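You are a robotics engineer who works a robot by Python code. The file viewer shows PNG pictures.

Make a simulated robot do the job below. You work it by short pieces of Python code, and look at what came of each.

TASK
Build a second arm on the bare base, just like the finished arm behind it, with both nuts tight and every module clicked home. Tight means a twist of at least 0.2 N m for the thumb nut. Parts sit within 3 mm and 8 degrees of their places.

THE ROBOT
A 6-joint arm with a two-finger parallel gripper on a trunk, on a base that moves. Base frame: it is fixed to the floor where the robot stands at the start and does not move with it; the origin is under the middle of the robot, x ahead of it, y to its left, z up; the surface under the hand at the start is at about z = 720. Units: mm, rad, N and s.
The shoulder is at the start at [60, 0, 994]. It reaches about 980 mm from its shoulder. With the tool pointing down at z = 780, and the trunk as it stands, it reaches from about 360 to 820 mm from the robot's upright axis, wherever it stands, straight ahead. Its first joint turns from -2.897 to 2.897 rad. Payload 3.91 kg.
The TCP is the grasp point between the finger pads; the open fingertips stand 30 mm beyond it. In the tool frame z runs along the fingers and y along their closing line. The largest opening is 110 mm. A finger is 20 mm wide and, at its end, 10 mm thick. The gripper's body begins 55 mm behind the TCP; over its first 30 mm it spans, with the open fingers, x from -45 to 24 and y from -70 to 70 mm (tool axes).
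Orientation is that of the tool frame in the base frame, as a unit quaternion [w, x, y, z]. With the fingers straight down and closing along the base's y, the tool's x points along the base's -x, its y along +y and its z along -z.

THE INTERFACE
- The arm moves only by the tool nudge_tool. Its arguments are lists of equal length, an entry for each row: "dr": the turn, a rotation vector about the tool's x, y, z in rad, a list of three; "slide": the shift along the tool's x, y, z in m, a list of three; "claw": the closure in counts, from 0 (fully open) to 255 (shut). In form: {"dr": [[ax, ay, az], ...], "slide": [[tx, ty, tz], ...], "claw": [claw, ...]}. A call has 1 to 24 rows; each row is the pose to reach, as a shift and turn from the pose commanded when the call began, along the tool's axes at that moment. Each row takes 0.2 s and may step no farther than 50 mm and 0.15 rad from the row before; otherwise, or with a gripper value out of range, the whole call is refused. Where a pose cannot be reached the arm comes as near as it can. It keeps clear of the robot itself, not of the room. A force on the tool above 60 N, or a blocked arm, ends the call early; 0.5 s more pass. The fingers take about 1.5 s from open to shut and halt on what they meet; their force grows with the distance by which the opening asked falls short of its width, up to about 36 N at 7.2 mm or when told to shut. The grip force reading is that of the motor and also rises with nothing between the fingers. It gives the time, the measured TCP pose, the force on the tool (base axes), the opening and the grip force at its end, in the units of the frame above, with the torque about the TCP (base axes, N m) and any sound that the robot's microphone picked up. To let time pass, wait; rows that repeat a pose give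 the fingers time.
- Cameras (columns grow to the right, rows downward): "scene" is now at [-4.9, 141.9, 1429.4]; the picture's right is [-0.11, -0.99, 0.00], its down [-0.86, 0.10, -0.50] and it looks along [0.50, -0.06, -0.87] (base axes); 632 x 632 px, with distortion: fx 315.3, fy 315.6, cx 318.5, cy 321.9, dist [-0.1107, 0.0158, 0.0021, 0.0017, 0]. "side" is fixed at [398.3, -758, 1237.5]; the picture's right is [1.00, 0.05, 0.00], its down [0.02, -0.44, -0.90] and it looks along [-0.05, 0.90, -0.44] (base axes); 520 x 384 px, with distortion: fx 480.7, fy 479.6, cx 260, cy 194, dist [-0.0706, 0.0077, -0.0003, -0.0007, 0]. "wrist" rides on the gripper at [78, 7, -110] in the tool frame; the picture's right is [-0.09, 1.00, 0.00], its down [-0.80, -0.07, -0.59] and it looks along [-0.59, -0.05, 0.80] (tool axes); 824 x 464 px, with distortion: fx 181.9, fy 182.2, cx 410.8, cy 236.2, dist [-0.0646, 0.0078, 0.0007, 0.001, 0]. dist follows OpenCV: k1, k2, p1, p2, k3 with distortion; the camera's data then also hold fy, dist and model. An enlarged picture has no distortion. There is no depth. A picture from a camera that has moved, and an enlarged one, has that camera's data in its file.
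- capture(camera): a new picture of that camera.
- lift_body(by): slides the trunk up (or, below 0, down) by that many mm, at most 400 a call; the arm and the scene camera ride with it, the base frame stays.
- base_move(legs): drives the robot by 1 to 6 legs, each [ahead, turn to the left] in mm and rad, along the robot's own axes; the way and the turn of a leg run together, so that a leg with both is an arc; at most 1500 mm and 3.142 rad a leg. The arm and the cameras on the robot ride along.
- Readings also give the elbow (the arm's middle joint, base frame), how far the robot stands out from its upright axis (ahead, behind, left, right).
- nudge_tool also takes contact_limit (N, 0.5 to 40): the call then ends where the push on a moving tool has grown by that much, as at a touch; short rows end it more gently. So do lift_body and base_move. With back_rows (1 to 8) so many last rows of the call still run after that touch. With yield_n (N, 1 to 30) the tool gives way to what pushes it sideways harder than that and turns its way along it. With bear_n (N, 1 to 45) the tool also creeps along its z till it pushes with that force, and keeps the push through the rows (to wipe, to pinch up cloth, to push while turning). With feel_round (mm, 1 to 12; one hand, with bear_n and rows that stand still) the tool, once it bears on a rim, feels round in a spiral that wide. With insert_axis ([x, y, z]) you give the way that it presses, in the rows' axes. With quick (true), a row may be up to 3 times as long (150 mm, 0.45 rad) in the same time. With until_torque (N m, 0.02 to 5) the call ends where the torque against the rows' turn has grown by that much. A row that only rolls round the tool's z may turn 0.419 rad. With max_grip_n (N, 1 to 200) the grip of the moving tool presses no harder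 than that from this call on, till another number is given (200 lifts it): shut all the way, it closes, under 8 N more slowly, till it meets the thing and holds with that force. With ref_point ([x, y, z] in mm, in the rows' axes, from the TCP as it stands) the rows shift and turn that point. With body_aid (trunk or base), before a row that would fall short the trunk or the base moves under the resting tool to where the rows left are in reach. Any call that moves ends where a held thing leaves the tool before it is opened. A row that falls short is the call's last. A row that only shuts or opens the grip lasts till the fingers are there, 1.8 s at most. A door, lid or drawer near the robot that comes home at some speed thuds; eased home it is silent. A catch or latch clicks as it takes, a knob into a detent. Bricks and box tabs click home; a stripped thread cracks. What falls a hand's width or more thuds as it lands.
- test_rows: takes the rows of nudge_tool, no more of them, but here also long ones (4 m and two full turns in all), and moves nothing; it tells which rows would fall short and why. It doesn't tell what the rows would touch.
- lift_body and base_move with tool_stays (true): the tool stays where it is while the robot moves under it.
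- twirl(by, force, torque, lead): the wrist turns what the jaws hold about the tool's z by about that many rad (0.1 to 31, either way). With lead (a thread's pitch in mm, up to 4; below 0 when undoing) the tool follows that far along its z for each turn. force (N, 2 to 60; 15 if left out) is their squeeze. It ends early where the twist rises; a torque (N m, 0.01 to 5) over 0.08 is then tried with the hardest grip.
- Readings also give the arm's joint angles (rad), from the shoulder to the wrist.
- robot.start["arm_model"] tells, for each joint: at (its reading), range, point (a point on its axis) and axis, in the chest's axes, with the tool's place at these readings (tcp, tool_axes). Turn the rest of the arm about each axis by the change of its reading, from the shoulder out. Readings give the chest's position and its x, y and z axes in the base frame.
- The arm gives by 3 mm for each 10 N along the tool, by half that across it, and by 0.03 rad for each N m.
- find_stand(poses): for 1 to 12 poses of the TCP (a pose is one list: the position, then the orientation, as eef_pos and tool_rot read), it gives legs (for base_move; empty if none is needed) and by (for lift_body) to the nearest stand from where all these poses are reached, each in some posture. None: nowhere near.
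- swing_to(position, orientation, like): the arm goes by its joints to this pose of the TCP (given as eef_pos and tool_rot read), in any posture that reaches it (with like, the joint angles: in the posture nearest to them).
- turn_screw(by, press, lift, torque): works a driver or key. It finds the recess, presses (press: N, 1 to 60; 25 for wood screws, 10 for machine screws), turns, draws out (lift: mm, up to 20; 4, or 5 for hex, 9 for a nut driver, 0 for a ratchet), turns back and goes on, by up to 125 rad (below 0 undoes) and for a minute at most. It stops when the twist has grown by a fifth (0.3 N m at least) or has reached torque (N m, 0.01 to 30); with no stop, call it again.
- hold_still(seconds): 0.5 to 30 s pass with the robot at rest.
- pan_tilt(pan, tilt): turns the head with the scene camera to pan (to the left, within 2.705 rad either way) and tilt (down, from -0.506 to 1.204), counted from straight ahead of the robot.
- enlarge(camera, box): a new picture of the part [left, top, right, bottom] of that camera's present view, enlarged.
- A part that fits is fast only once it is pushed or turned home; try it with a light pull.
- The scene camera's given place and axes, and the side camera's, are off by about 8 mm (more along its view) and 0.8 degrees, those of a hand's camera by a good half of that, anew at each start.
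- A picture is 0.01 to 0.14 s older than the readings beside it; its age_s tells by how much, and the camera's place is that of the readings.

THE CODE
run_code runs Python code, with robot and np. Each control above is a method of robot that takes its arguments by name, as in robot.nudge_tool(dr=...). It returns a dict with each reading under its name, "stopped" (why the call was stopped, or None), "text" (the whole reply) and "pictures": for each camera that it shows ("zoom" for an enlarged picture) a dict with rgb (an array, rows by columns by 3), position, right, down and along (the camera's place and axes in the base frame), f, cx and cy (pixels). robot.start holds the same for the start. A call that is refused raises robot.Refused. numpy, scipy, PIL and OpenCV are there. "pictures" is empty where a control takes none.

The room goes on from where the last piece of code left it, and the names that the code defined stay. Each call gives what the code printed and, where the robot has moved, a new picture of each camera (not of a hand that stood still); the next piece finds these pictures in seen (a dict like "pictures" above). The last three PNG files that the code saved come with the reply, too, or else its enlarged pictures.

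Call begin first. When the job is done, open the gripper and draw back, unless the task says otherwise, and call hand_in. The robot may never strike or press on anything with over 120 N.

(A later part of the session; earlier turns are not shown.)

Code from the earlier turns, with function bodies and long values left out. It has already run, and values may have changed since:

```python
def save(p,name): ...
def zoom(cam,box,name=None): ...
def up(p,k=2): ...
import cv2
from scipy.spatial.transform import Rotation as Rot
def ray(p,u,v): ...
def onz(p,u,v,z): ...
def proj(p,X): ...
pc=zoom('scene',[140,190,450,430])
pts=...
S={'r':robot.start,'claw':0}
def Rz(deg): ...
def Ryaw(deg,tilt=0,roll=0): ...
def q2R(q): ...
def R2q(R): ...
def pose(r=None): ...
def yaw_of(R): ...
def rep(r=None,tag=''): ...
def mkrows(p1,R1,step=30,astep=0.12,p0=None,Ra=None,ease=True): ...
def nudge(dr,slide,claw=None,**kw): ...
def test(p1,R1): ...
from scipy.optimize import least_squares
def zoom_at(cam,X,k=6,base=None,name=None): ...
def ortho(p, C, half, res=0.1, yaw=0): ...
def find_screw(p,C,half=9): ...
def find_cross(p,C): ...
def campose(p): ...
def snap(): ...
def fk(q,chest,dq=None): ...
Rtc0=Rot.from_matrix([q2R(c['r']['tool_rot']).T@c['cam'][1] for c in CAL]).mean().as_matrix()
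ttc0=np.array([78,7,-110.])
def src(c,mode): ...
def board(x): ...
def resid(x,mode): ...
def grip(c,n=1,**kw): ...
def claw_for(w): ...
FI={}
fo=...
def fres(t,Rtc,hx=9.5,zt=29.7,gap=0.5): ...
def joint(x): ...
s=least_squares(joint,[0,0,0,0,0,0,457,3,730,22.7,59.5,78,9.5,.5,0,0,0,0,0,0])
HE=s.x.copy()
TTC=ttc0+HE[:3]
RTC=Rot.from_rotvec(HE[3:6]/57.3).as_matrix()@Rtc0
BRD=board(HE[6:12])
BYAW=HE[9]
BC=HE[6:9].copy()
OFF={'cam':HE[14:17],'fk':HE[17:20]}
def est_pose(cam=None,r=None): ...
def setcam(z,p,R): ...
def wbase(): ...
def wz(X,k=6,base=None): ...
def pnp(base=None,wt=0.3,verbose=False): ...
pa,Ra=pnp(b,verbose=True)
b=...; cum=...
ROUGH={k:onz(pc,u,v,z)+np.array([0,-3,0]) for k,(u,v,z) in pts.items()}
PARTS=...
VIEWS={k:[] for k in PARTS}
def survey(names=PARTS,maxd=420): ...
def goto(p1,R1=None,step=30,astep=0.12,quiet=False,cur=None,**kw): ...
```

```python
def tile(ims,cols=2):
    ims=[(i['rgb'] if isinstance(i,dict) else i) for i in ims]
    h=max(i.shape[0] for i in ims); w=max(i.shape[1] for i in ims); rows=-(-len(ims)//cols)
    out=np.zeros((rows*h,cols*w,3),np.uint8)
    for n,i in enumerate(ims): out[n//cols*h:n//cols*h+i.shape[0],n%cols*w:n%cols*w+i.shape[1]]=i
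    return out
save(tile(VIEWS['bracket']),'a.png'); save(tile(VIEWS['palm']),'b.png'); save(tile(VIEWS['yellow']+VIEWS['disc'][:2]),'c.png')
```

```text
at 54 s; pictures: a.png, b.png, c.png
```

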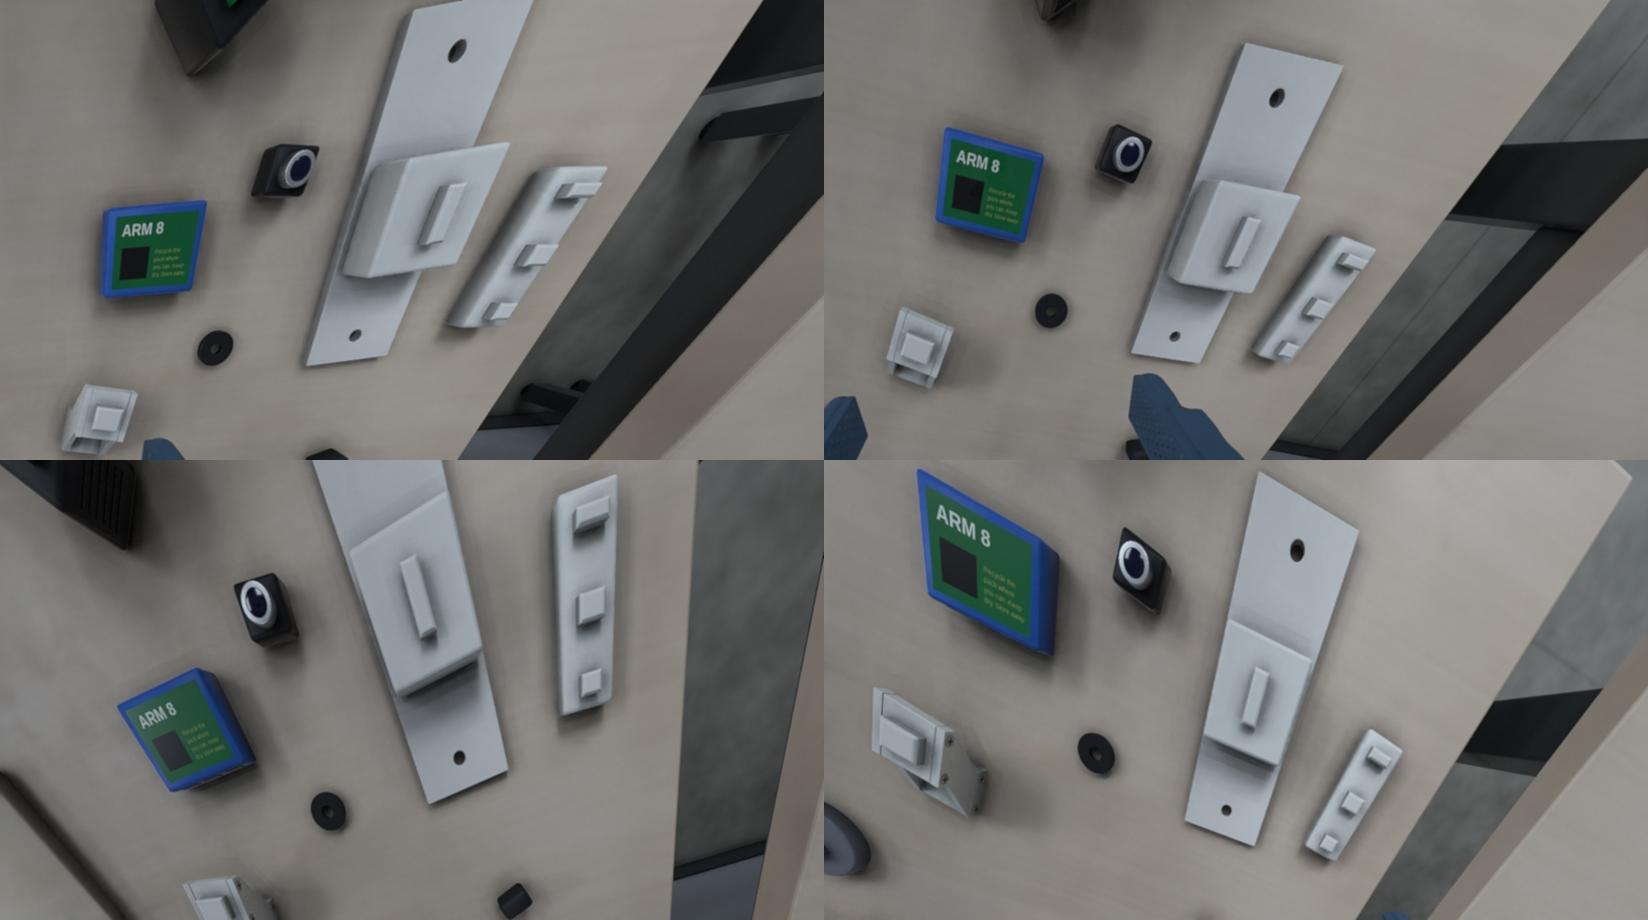

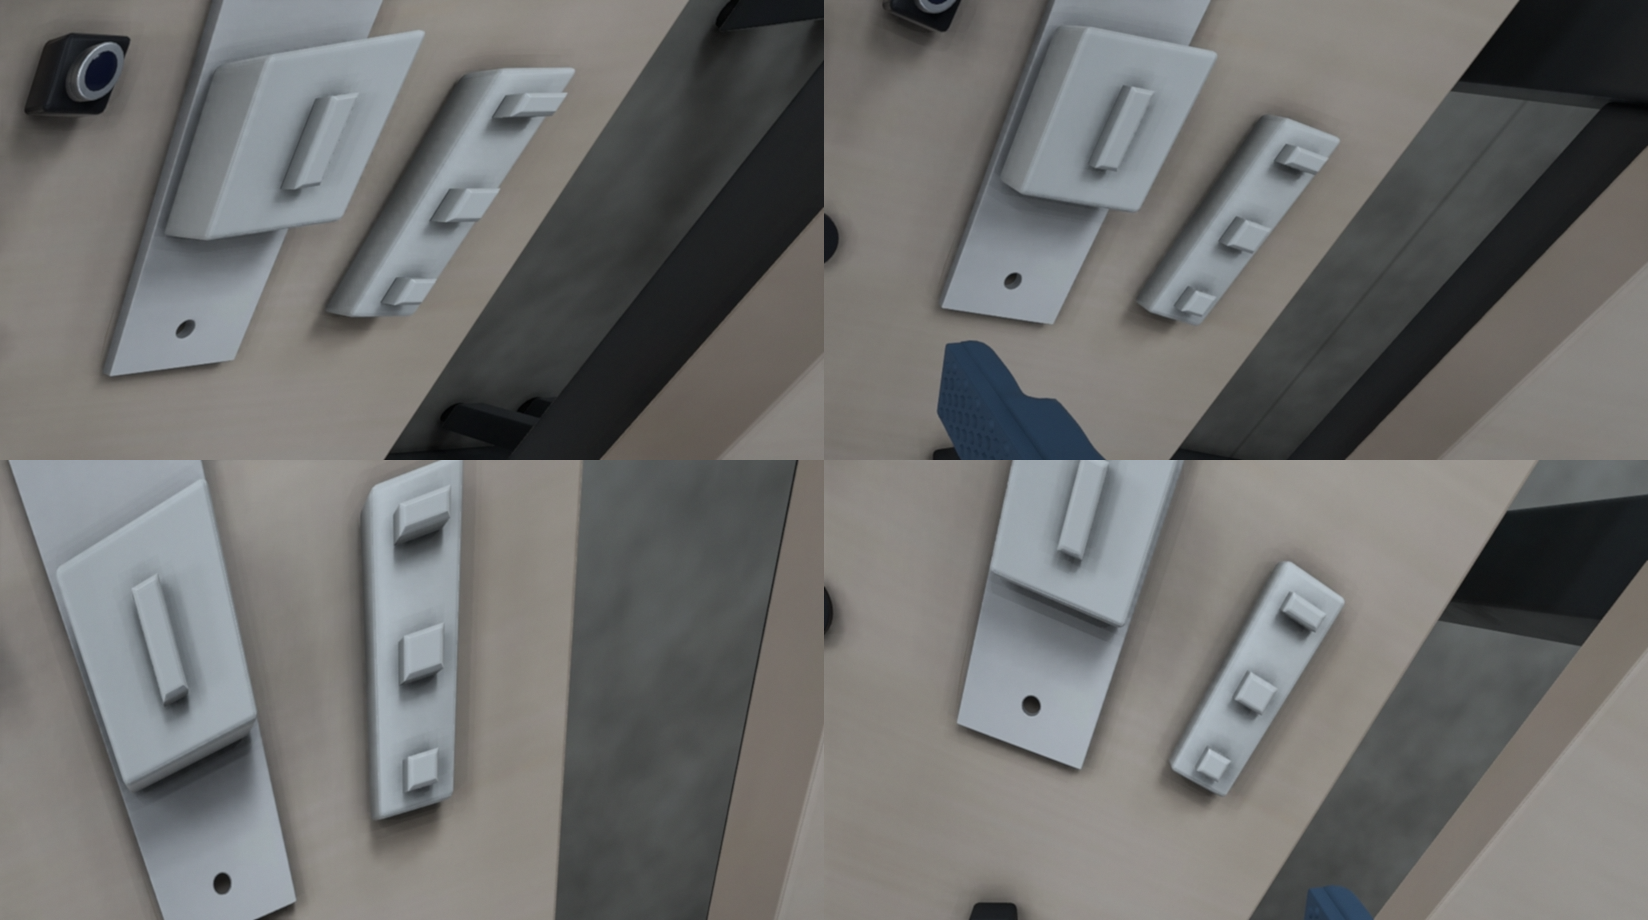

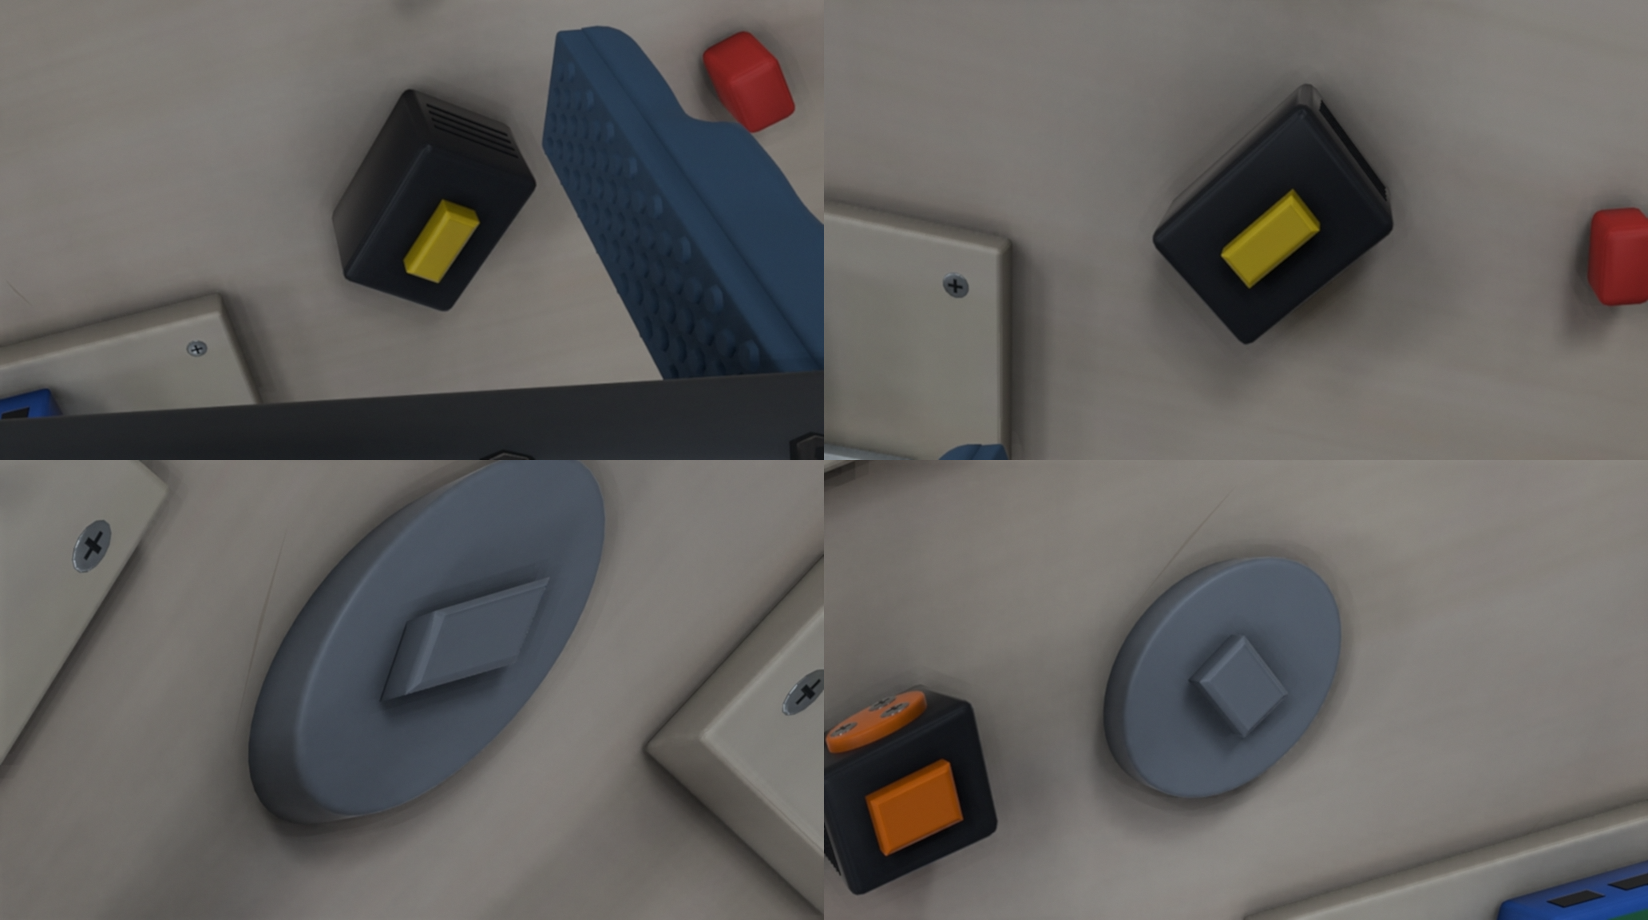

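```python
b=wbase()
MB0=np.array([[666.3,389,732],[0,0,0],[613,201.5,732],[554.5,344,732]]); MB0[1]=MB0[0]+MB0[2]-MB0[3]
wo=[]
for i in (2,3):
    z=wz(MB0[i],base=b); c=find_cross(z,MB0[i]); print(i,c); wo.append((i,c))
mz=wz([640,290,770],2.2,b)
r=goto([400,330,900],23); 
b=wbase()
for i in (2,3):
    z=wz(MB0[i],base=b); c=find_cross(z,MB0[i]); print(i,c)
    if c is not None: wo.append((i,c))
r=goto([470,-60,900],23); r=goto([440,-250,950],0)
FIX={}
for cam in ('side','scene'):
    base=robot.capture(camera=cam)['pictures'][cam]; FIX[cam]=[]; ims=[]
    for j,C in enumerate(list(BRD)+list(MB0)):
        z=zoom_at(cam,C,6,base); FIX[cam].append(z); ims.append(ortho(z,C,20,0.2)[0])
    save(tile(ims,4),cam+'_s.png')
save(mz,'m.png')
```

```text
2 [609.63 204.79 732.  ]
3 [548.74 347.55 732.  ]
 p [398.3 330.1 900.6] yaw 23.07 zax [0.29 0.29] F [ 1.2 -0.6  1.7] T [-0.03 -0.02 -0.04] w 110.1 g 0.0 stop None []
2 None
3 [548.11 348.18 732.  ]
 p [468.2 -60.4 899.8] yaw 22.60 zax [-0.47  0.02] F [-0.1  0.2  1.3] T [0.02 0.03 0.  ] w 110.1 g 0.0 stop None []
 p [ 440.1 -250.5  950.5] yaw 0.11 zax [0.34 0.11] F [-0.9  0.2  0.3] T [-0.01  0.    0.05] w 110.1 g 0.0 stop None []
at 60 s; pictures: scene, wrist, side, side_s.png, scene_s.png, m.png
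```

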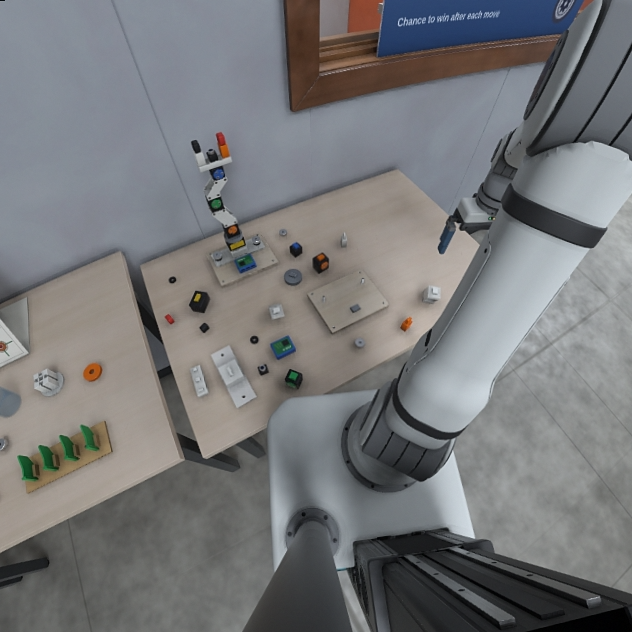

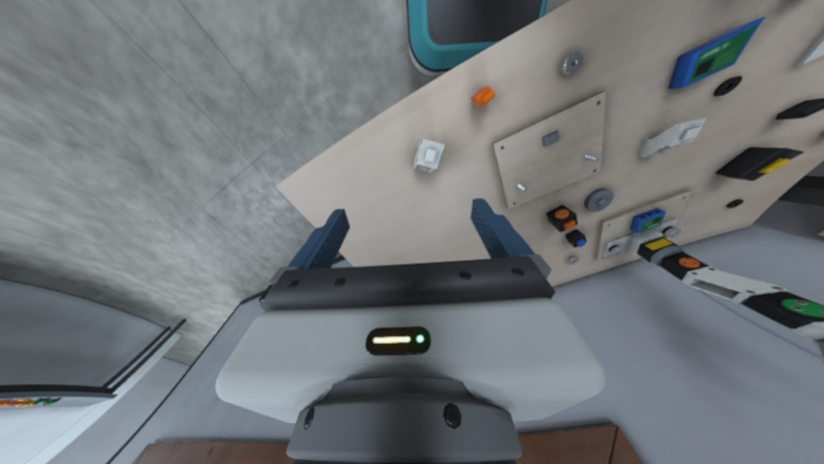

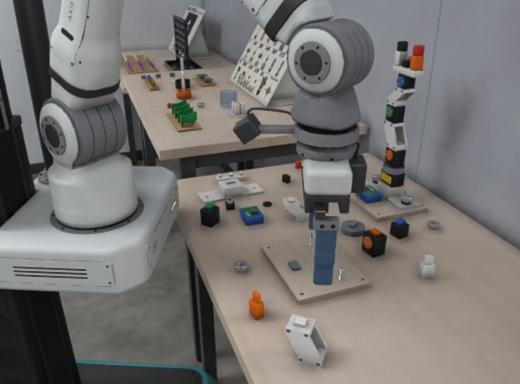

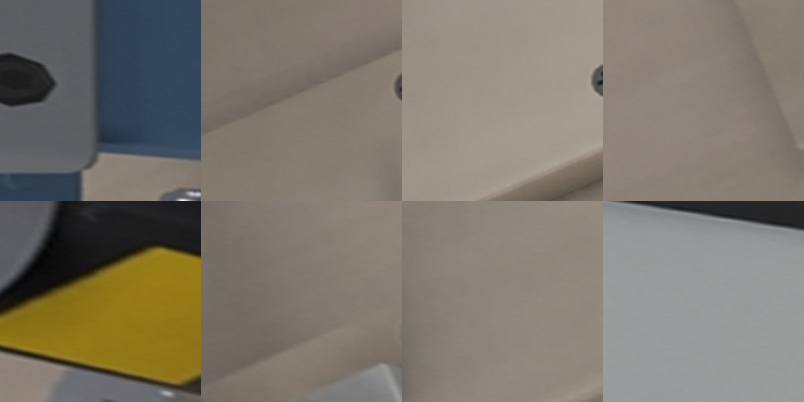

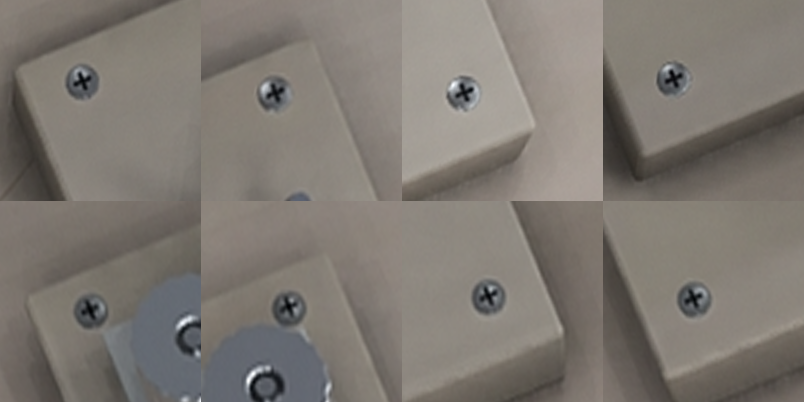

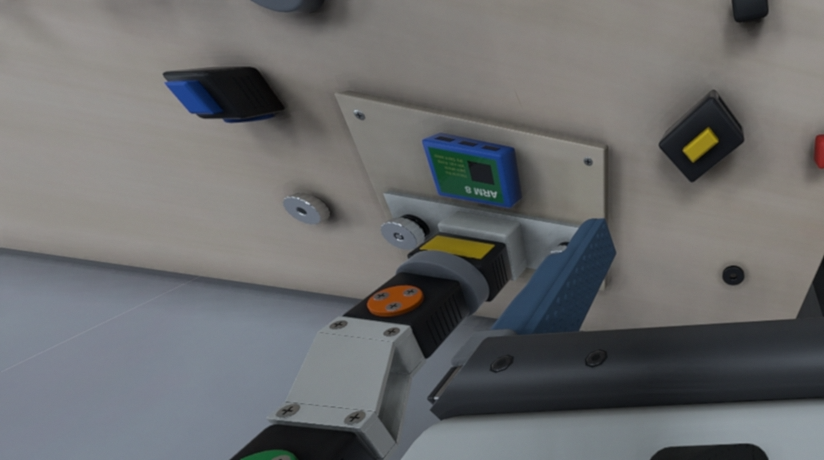

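```python
sb=robot.capture(camera='scene')['pictures']['scene']
SC={k:zoom_at('scene',ROUGH[k],{'bracket':5}.get(k,8),sb) for k in PARTS}
SCM=[zoom_at('scene',[635,295,z],6,sb) for z in (760,860,950,1030)]
r=goto([440,-60,1120],0)
db=robot.capture(camera='side')['pictures']['side']
def corr(p,x,ref=None):
    p=dict(p); Q=Rot.from_rotvec(np.array(x[3:6])/57.3).as_matrix()
    p['position']=np.array(p['position'])+x[:3]
    for k in ('right','down','along'): p[k]=Q@np.array(p[k])
    return p
def fake(f,cx,cy): 
    p=dict(db); p.update(f=f,fy=f,cx=cx,cy=cy,dist=None); return p
so=[(fake(1650.4,120.8,-97.4),j,uv) for j,uv in enumerate([(675,100),(951,396),(529,496),(301,175)])]+[(fake(2668.4,-445.1,237.3),j,uv) for j,uv in [(7,(48,389)),(6,(432,700)),(5,(927,606))]]
so=[(p,j,np.array(uv)/2-0.25) for p,j,uv in so]
co=[]
for j,(z,C) in enumerate(zip(FIX['scene'],list(BRD)+list(MB0))):
    off=[(4,4),(1.5,5.5),(1.5,8),(4.5,6),(-2,2),(-1,2.5),(1,3),(0.5,2)][j]
    c=find_cross(z,C+np.array([off[0],off[1],0])); print(j,c)
    if c is not None: co.append((z,j,proj(z,c)[0]))
def allscr(x): return np.vstack([BRD,board([x[0],x[1],BC[2],x[2],HE[10],HE[11]])])
def f(x):
    P=allscr(x[12:]); out=[]
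    for p,j,uv in so: out+=list((proj(corr(p,x[:6]),P[j])[0]-uv)/0.5)
    for p,j,uv in co: out+=list((proj(corr(p,x[6:12]),P[j])[0]-uv)/0.3)
    for i,c in wo: out+=list((P[4+i][:2]-c[:2])/1.0)
    return np.array(out+list(x[:12]/np.array([8,8,8,.8,.8,.8]*2)))
s=least_squares(f,[0]*12+[635,300,23]); print(s.x); print(np.round(s.fun,1))
XS=s.x[:6].copy(); XC=s.x[6:12].copy(); MBP=s.x[12:].copy()
db=corr(db,XS)
SD={k:corr(zoom_at('side',ROUGH[k],{'bracket':5}.get(k,8),db),XS) for k in PARTS}
SDM=[corr(zoom_at('side',[645,305,z],6,db),XS) for z in (760,850,940,1030)]
SC={k:corr(v,XC) for k,v in SC.items()}; SCM=[corr(v,XC) for v in SCM]
save(tile([SC[k] for k in ('green','blue','yellow','short','long','ctrl')],3),'a.png')
```

```text
p [ 440.6  -60.8 1120.7] yaw 0.11 zax [-0.11 -0.23] F [-0.1 -0.3 -0.4] T [-0.03 -0.01 -0.03] w 110.1 g 0.0 stop None []
0 [482.72 103.88 732.12]
1 [541.55 -37.8  732.12]
2 [432.44 -82.01 732.12]
3 [374.02  59.57 732.12]
4 None
5 None
6 [614.13 204.28 732.  ]
7 [555.07 346.03 732.  ]
[ -4.48  11.13   3.78   0.21  -0.01  -0.    -3.99  -8.33  17.88  -0.07   0.7    0.74 633.55 298.94  23.15]
[-0.3  0.3 -0.4  0.1  0.2 -0.2  0.2 -0.3 -0.2  0.1  0.2  0.1  0.2 -0.3  0.1 -0.   0.7  0.4 -0.5 -0.6  0.1  0.1  0.   0.3 -0.4 -0.2 -0.1 -0.8 -0.4 -0.3  0.2
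 -1.  -0.6  1.4  0.5  0.3 -0.  -0.  -0.5 -1.   2.2 -0.1  0.9  0.9]
at 62 s; pictures: scene, wrist, side, a.png
```

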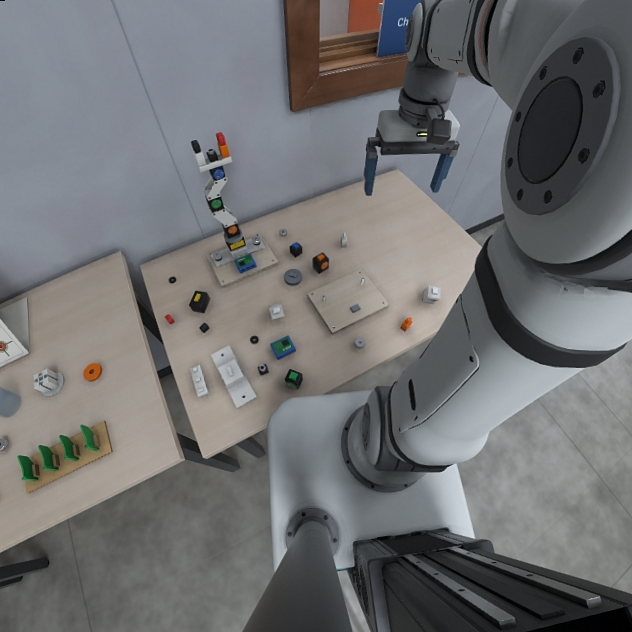

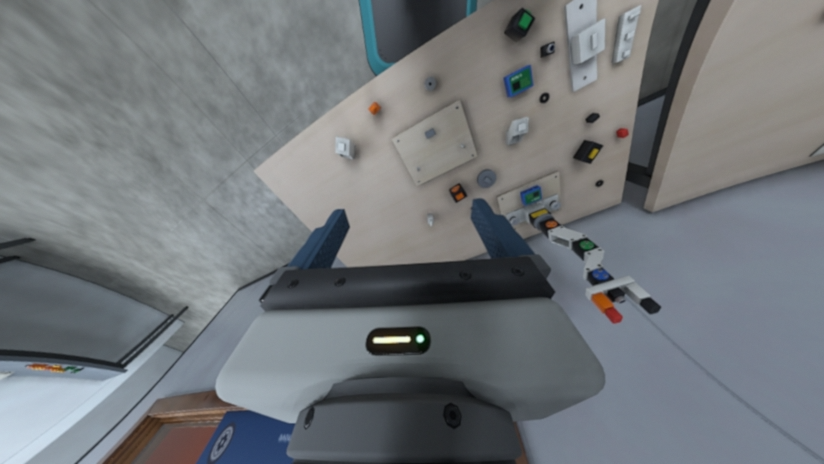

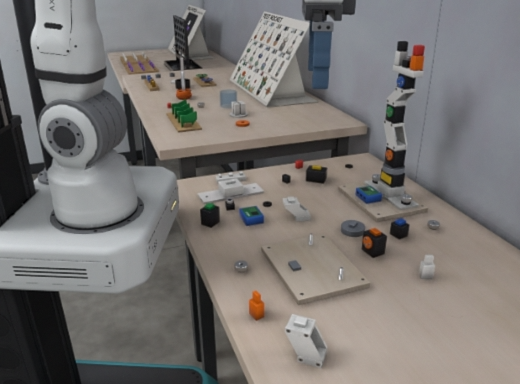

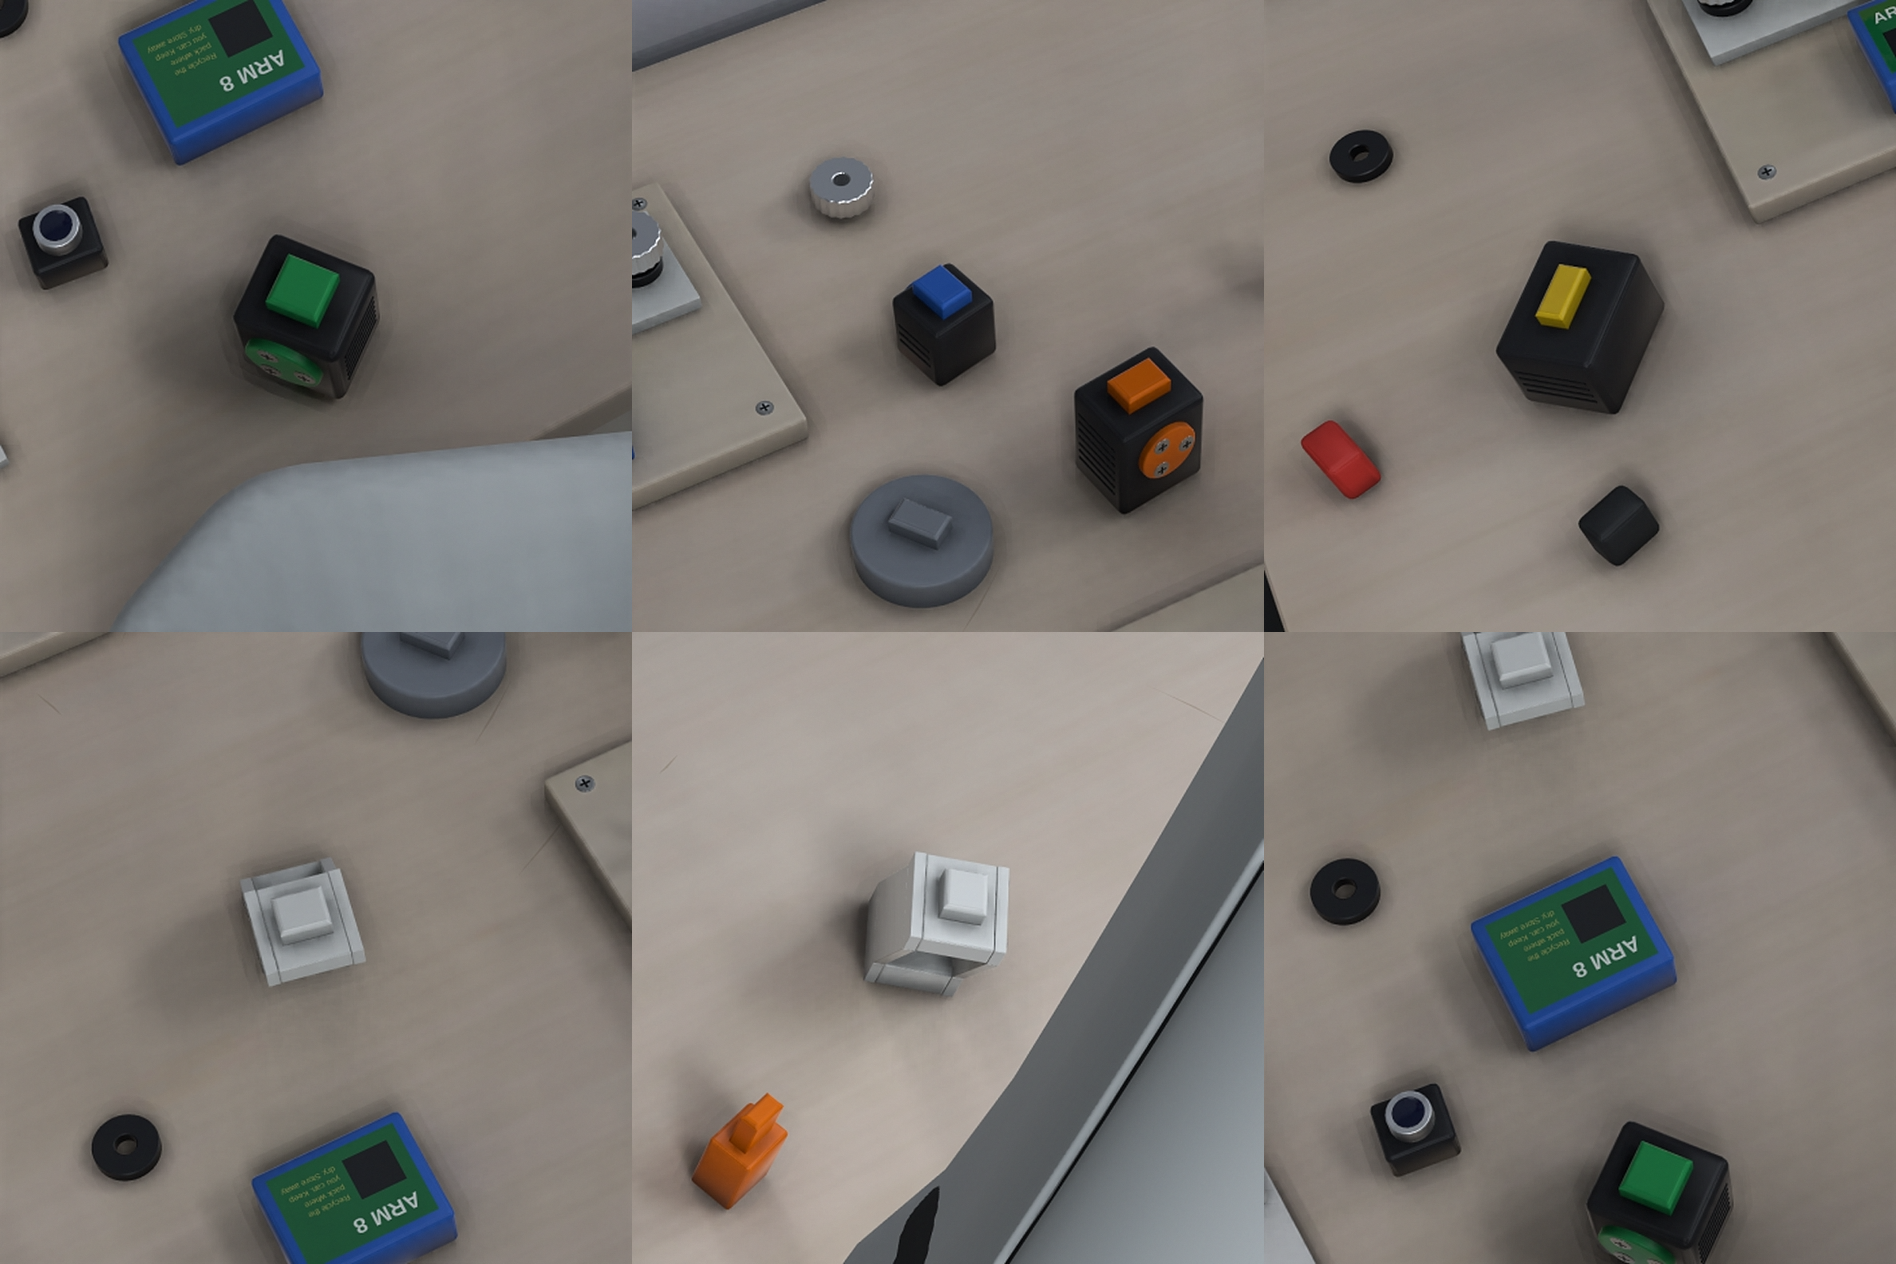

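```python
from scipy.spatial import ConvexHull
def tri(rays):
    A=np.zeros((3,3)); b=np.zeros(3)
    for o,d in rays: M=np.eye(3)-np.outer(d,d); A+=M; b+=M@o
    X=np.linalg.solve(A,b); return X,[round(float(np.linalg.norm(np.cross(X-o,d))),2) for o,d in rays]
sa,sb_,sc_,sd_,se_=[fake(*a) for a in [(2750.4,403.2,166.7),(2454.7,-22,226),(2221.6,-347.6,-49.1),(1650.4,120.8,-97.4),(2124.1,114.3,-404.3)]]
sp=dict(green=(sa,229,457),bracket=(sa,471,184),palm=(sa,470,96),cam=(sa,460,399),ctrl=(sa,709,540),washer1=(sa,889,437),redtip=(sb_,357,111),blacktip=(sb_,224,255),yellow=(sb_,538,164),washer2=(sb_,867,157),short=(sb_,274,497),disc=(sc_,170,169),orange=(sc_,377,240),blue=(sc_,614,150),nut2=(sc_,927,169),wfinger=(sc_,886,479),nut1=(sd_,112,288),ofinger=(sd_,218,487),peg=(sd_,480,289),long=(se_,592,315))
pcc=corr(pc,XC); TOP={}
for k,(p,u,v) in sp.items():
    X,e=tri([ray(p,u/2,v/2),ray(pcc,*pts[k][:2])]); TOP[k]=X; print(k,X,e)
def label(im,t):
    im=im.copy(); cv2.putText(im,t,(4,16),cv2.FONT_HERSHEY_SIMPLEX,0.55,(255,255,0),1,cv2.LINE_AA); return im
save(tile([label(ortho(SC[k],TOP[k],30,0.2)[0],k) for k in sp],5),'a.png')
```

```text
green [238.17 164.22 766.27] [0.23, 0.23]
bracket [267.33 311.77 755.82] [0.76, 0.76]
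palm [258.15 393.82 740.33] [0.52, 0.52]
cam [273.24 237.24 742.67] [0.16, 0.16]
ctrl [327.42 187.1  739.23] [0.5, 0.5]
washer1 [358.65 259.93 724.54] [0.49, 0.49]
redtip [437.91 487.3  741.32] [0.93, 0.93]
blacktip [402.61 387.82 742.11] [0.54, 0.54]
yellow [481.31 406.86 760.52] [0.75, 0.75]
washer2 [577.75 500.91 725.57] [0.49, 0.49]
short [413.04 196.27 769.92] [0.64, 0.64]
disc [545.86 150.01 738.49] [0.57, 0.57]
orange [575.31  65.29 769.87] [1.08, 1.08]
blue [640.62 134.19 754.7 ] [1.08, 1.08]
nut2 [723.46 170.08 732.7 ] [0.14, 0.14]
wfinger [660.78 -12.98 765.99] [0.01, 0.01]
nut1 [320.14  -4.96 731.29] [0.54, 0.54]
ofinger [ 356.4  -134.74  766.31] [0.65, 0.65]
peg [419.04  -9.5  737.4 ] [0.8, 0.8]
long [ 424.13 -216.11  783.54] [0.44, 0.44]
at 62 s; pictures: a.png
```

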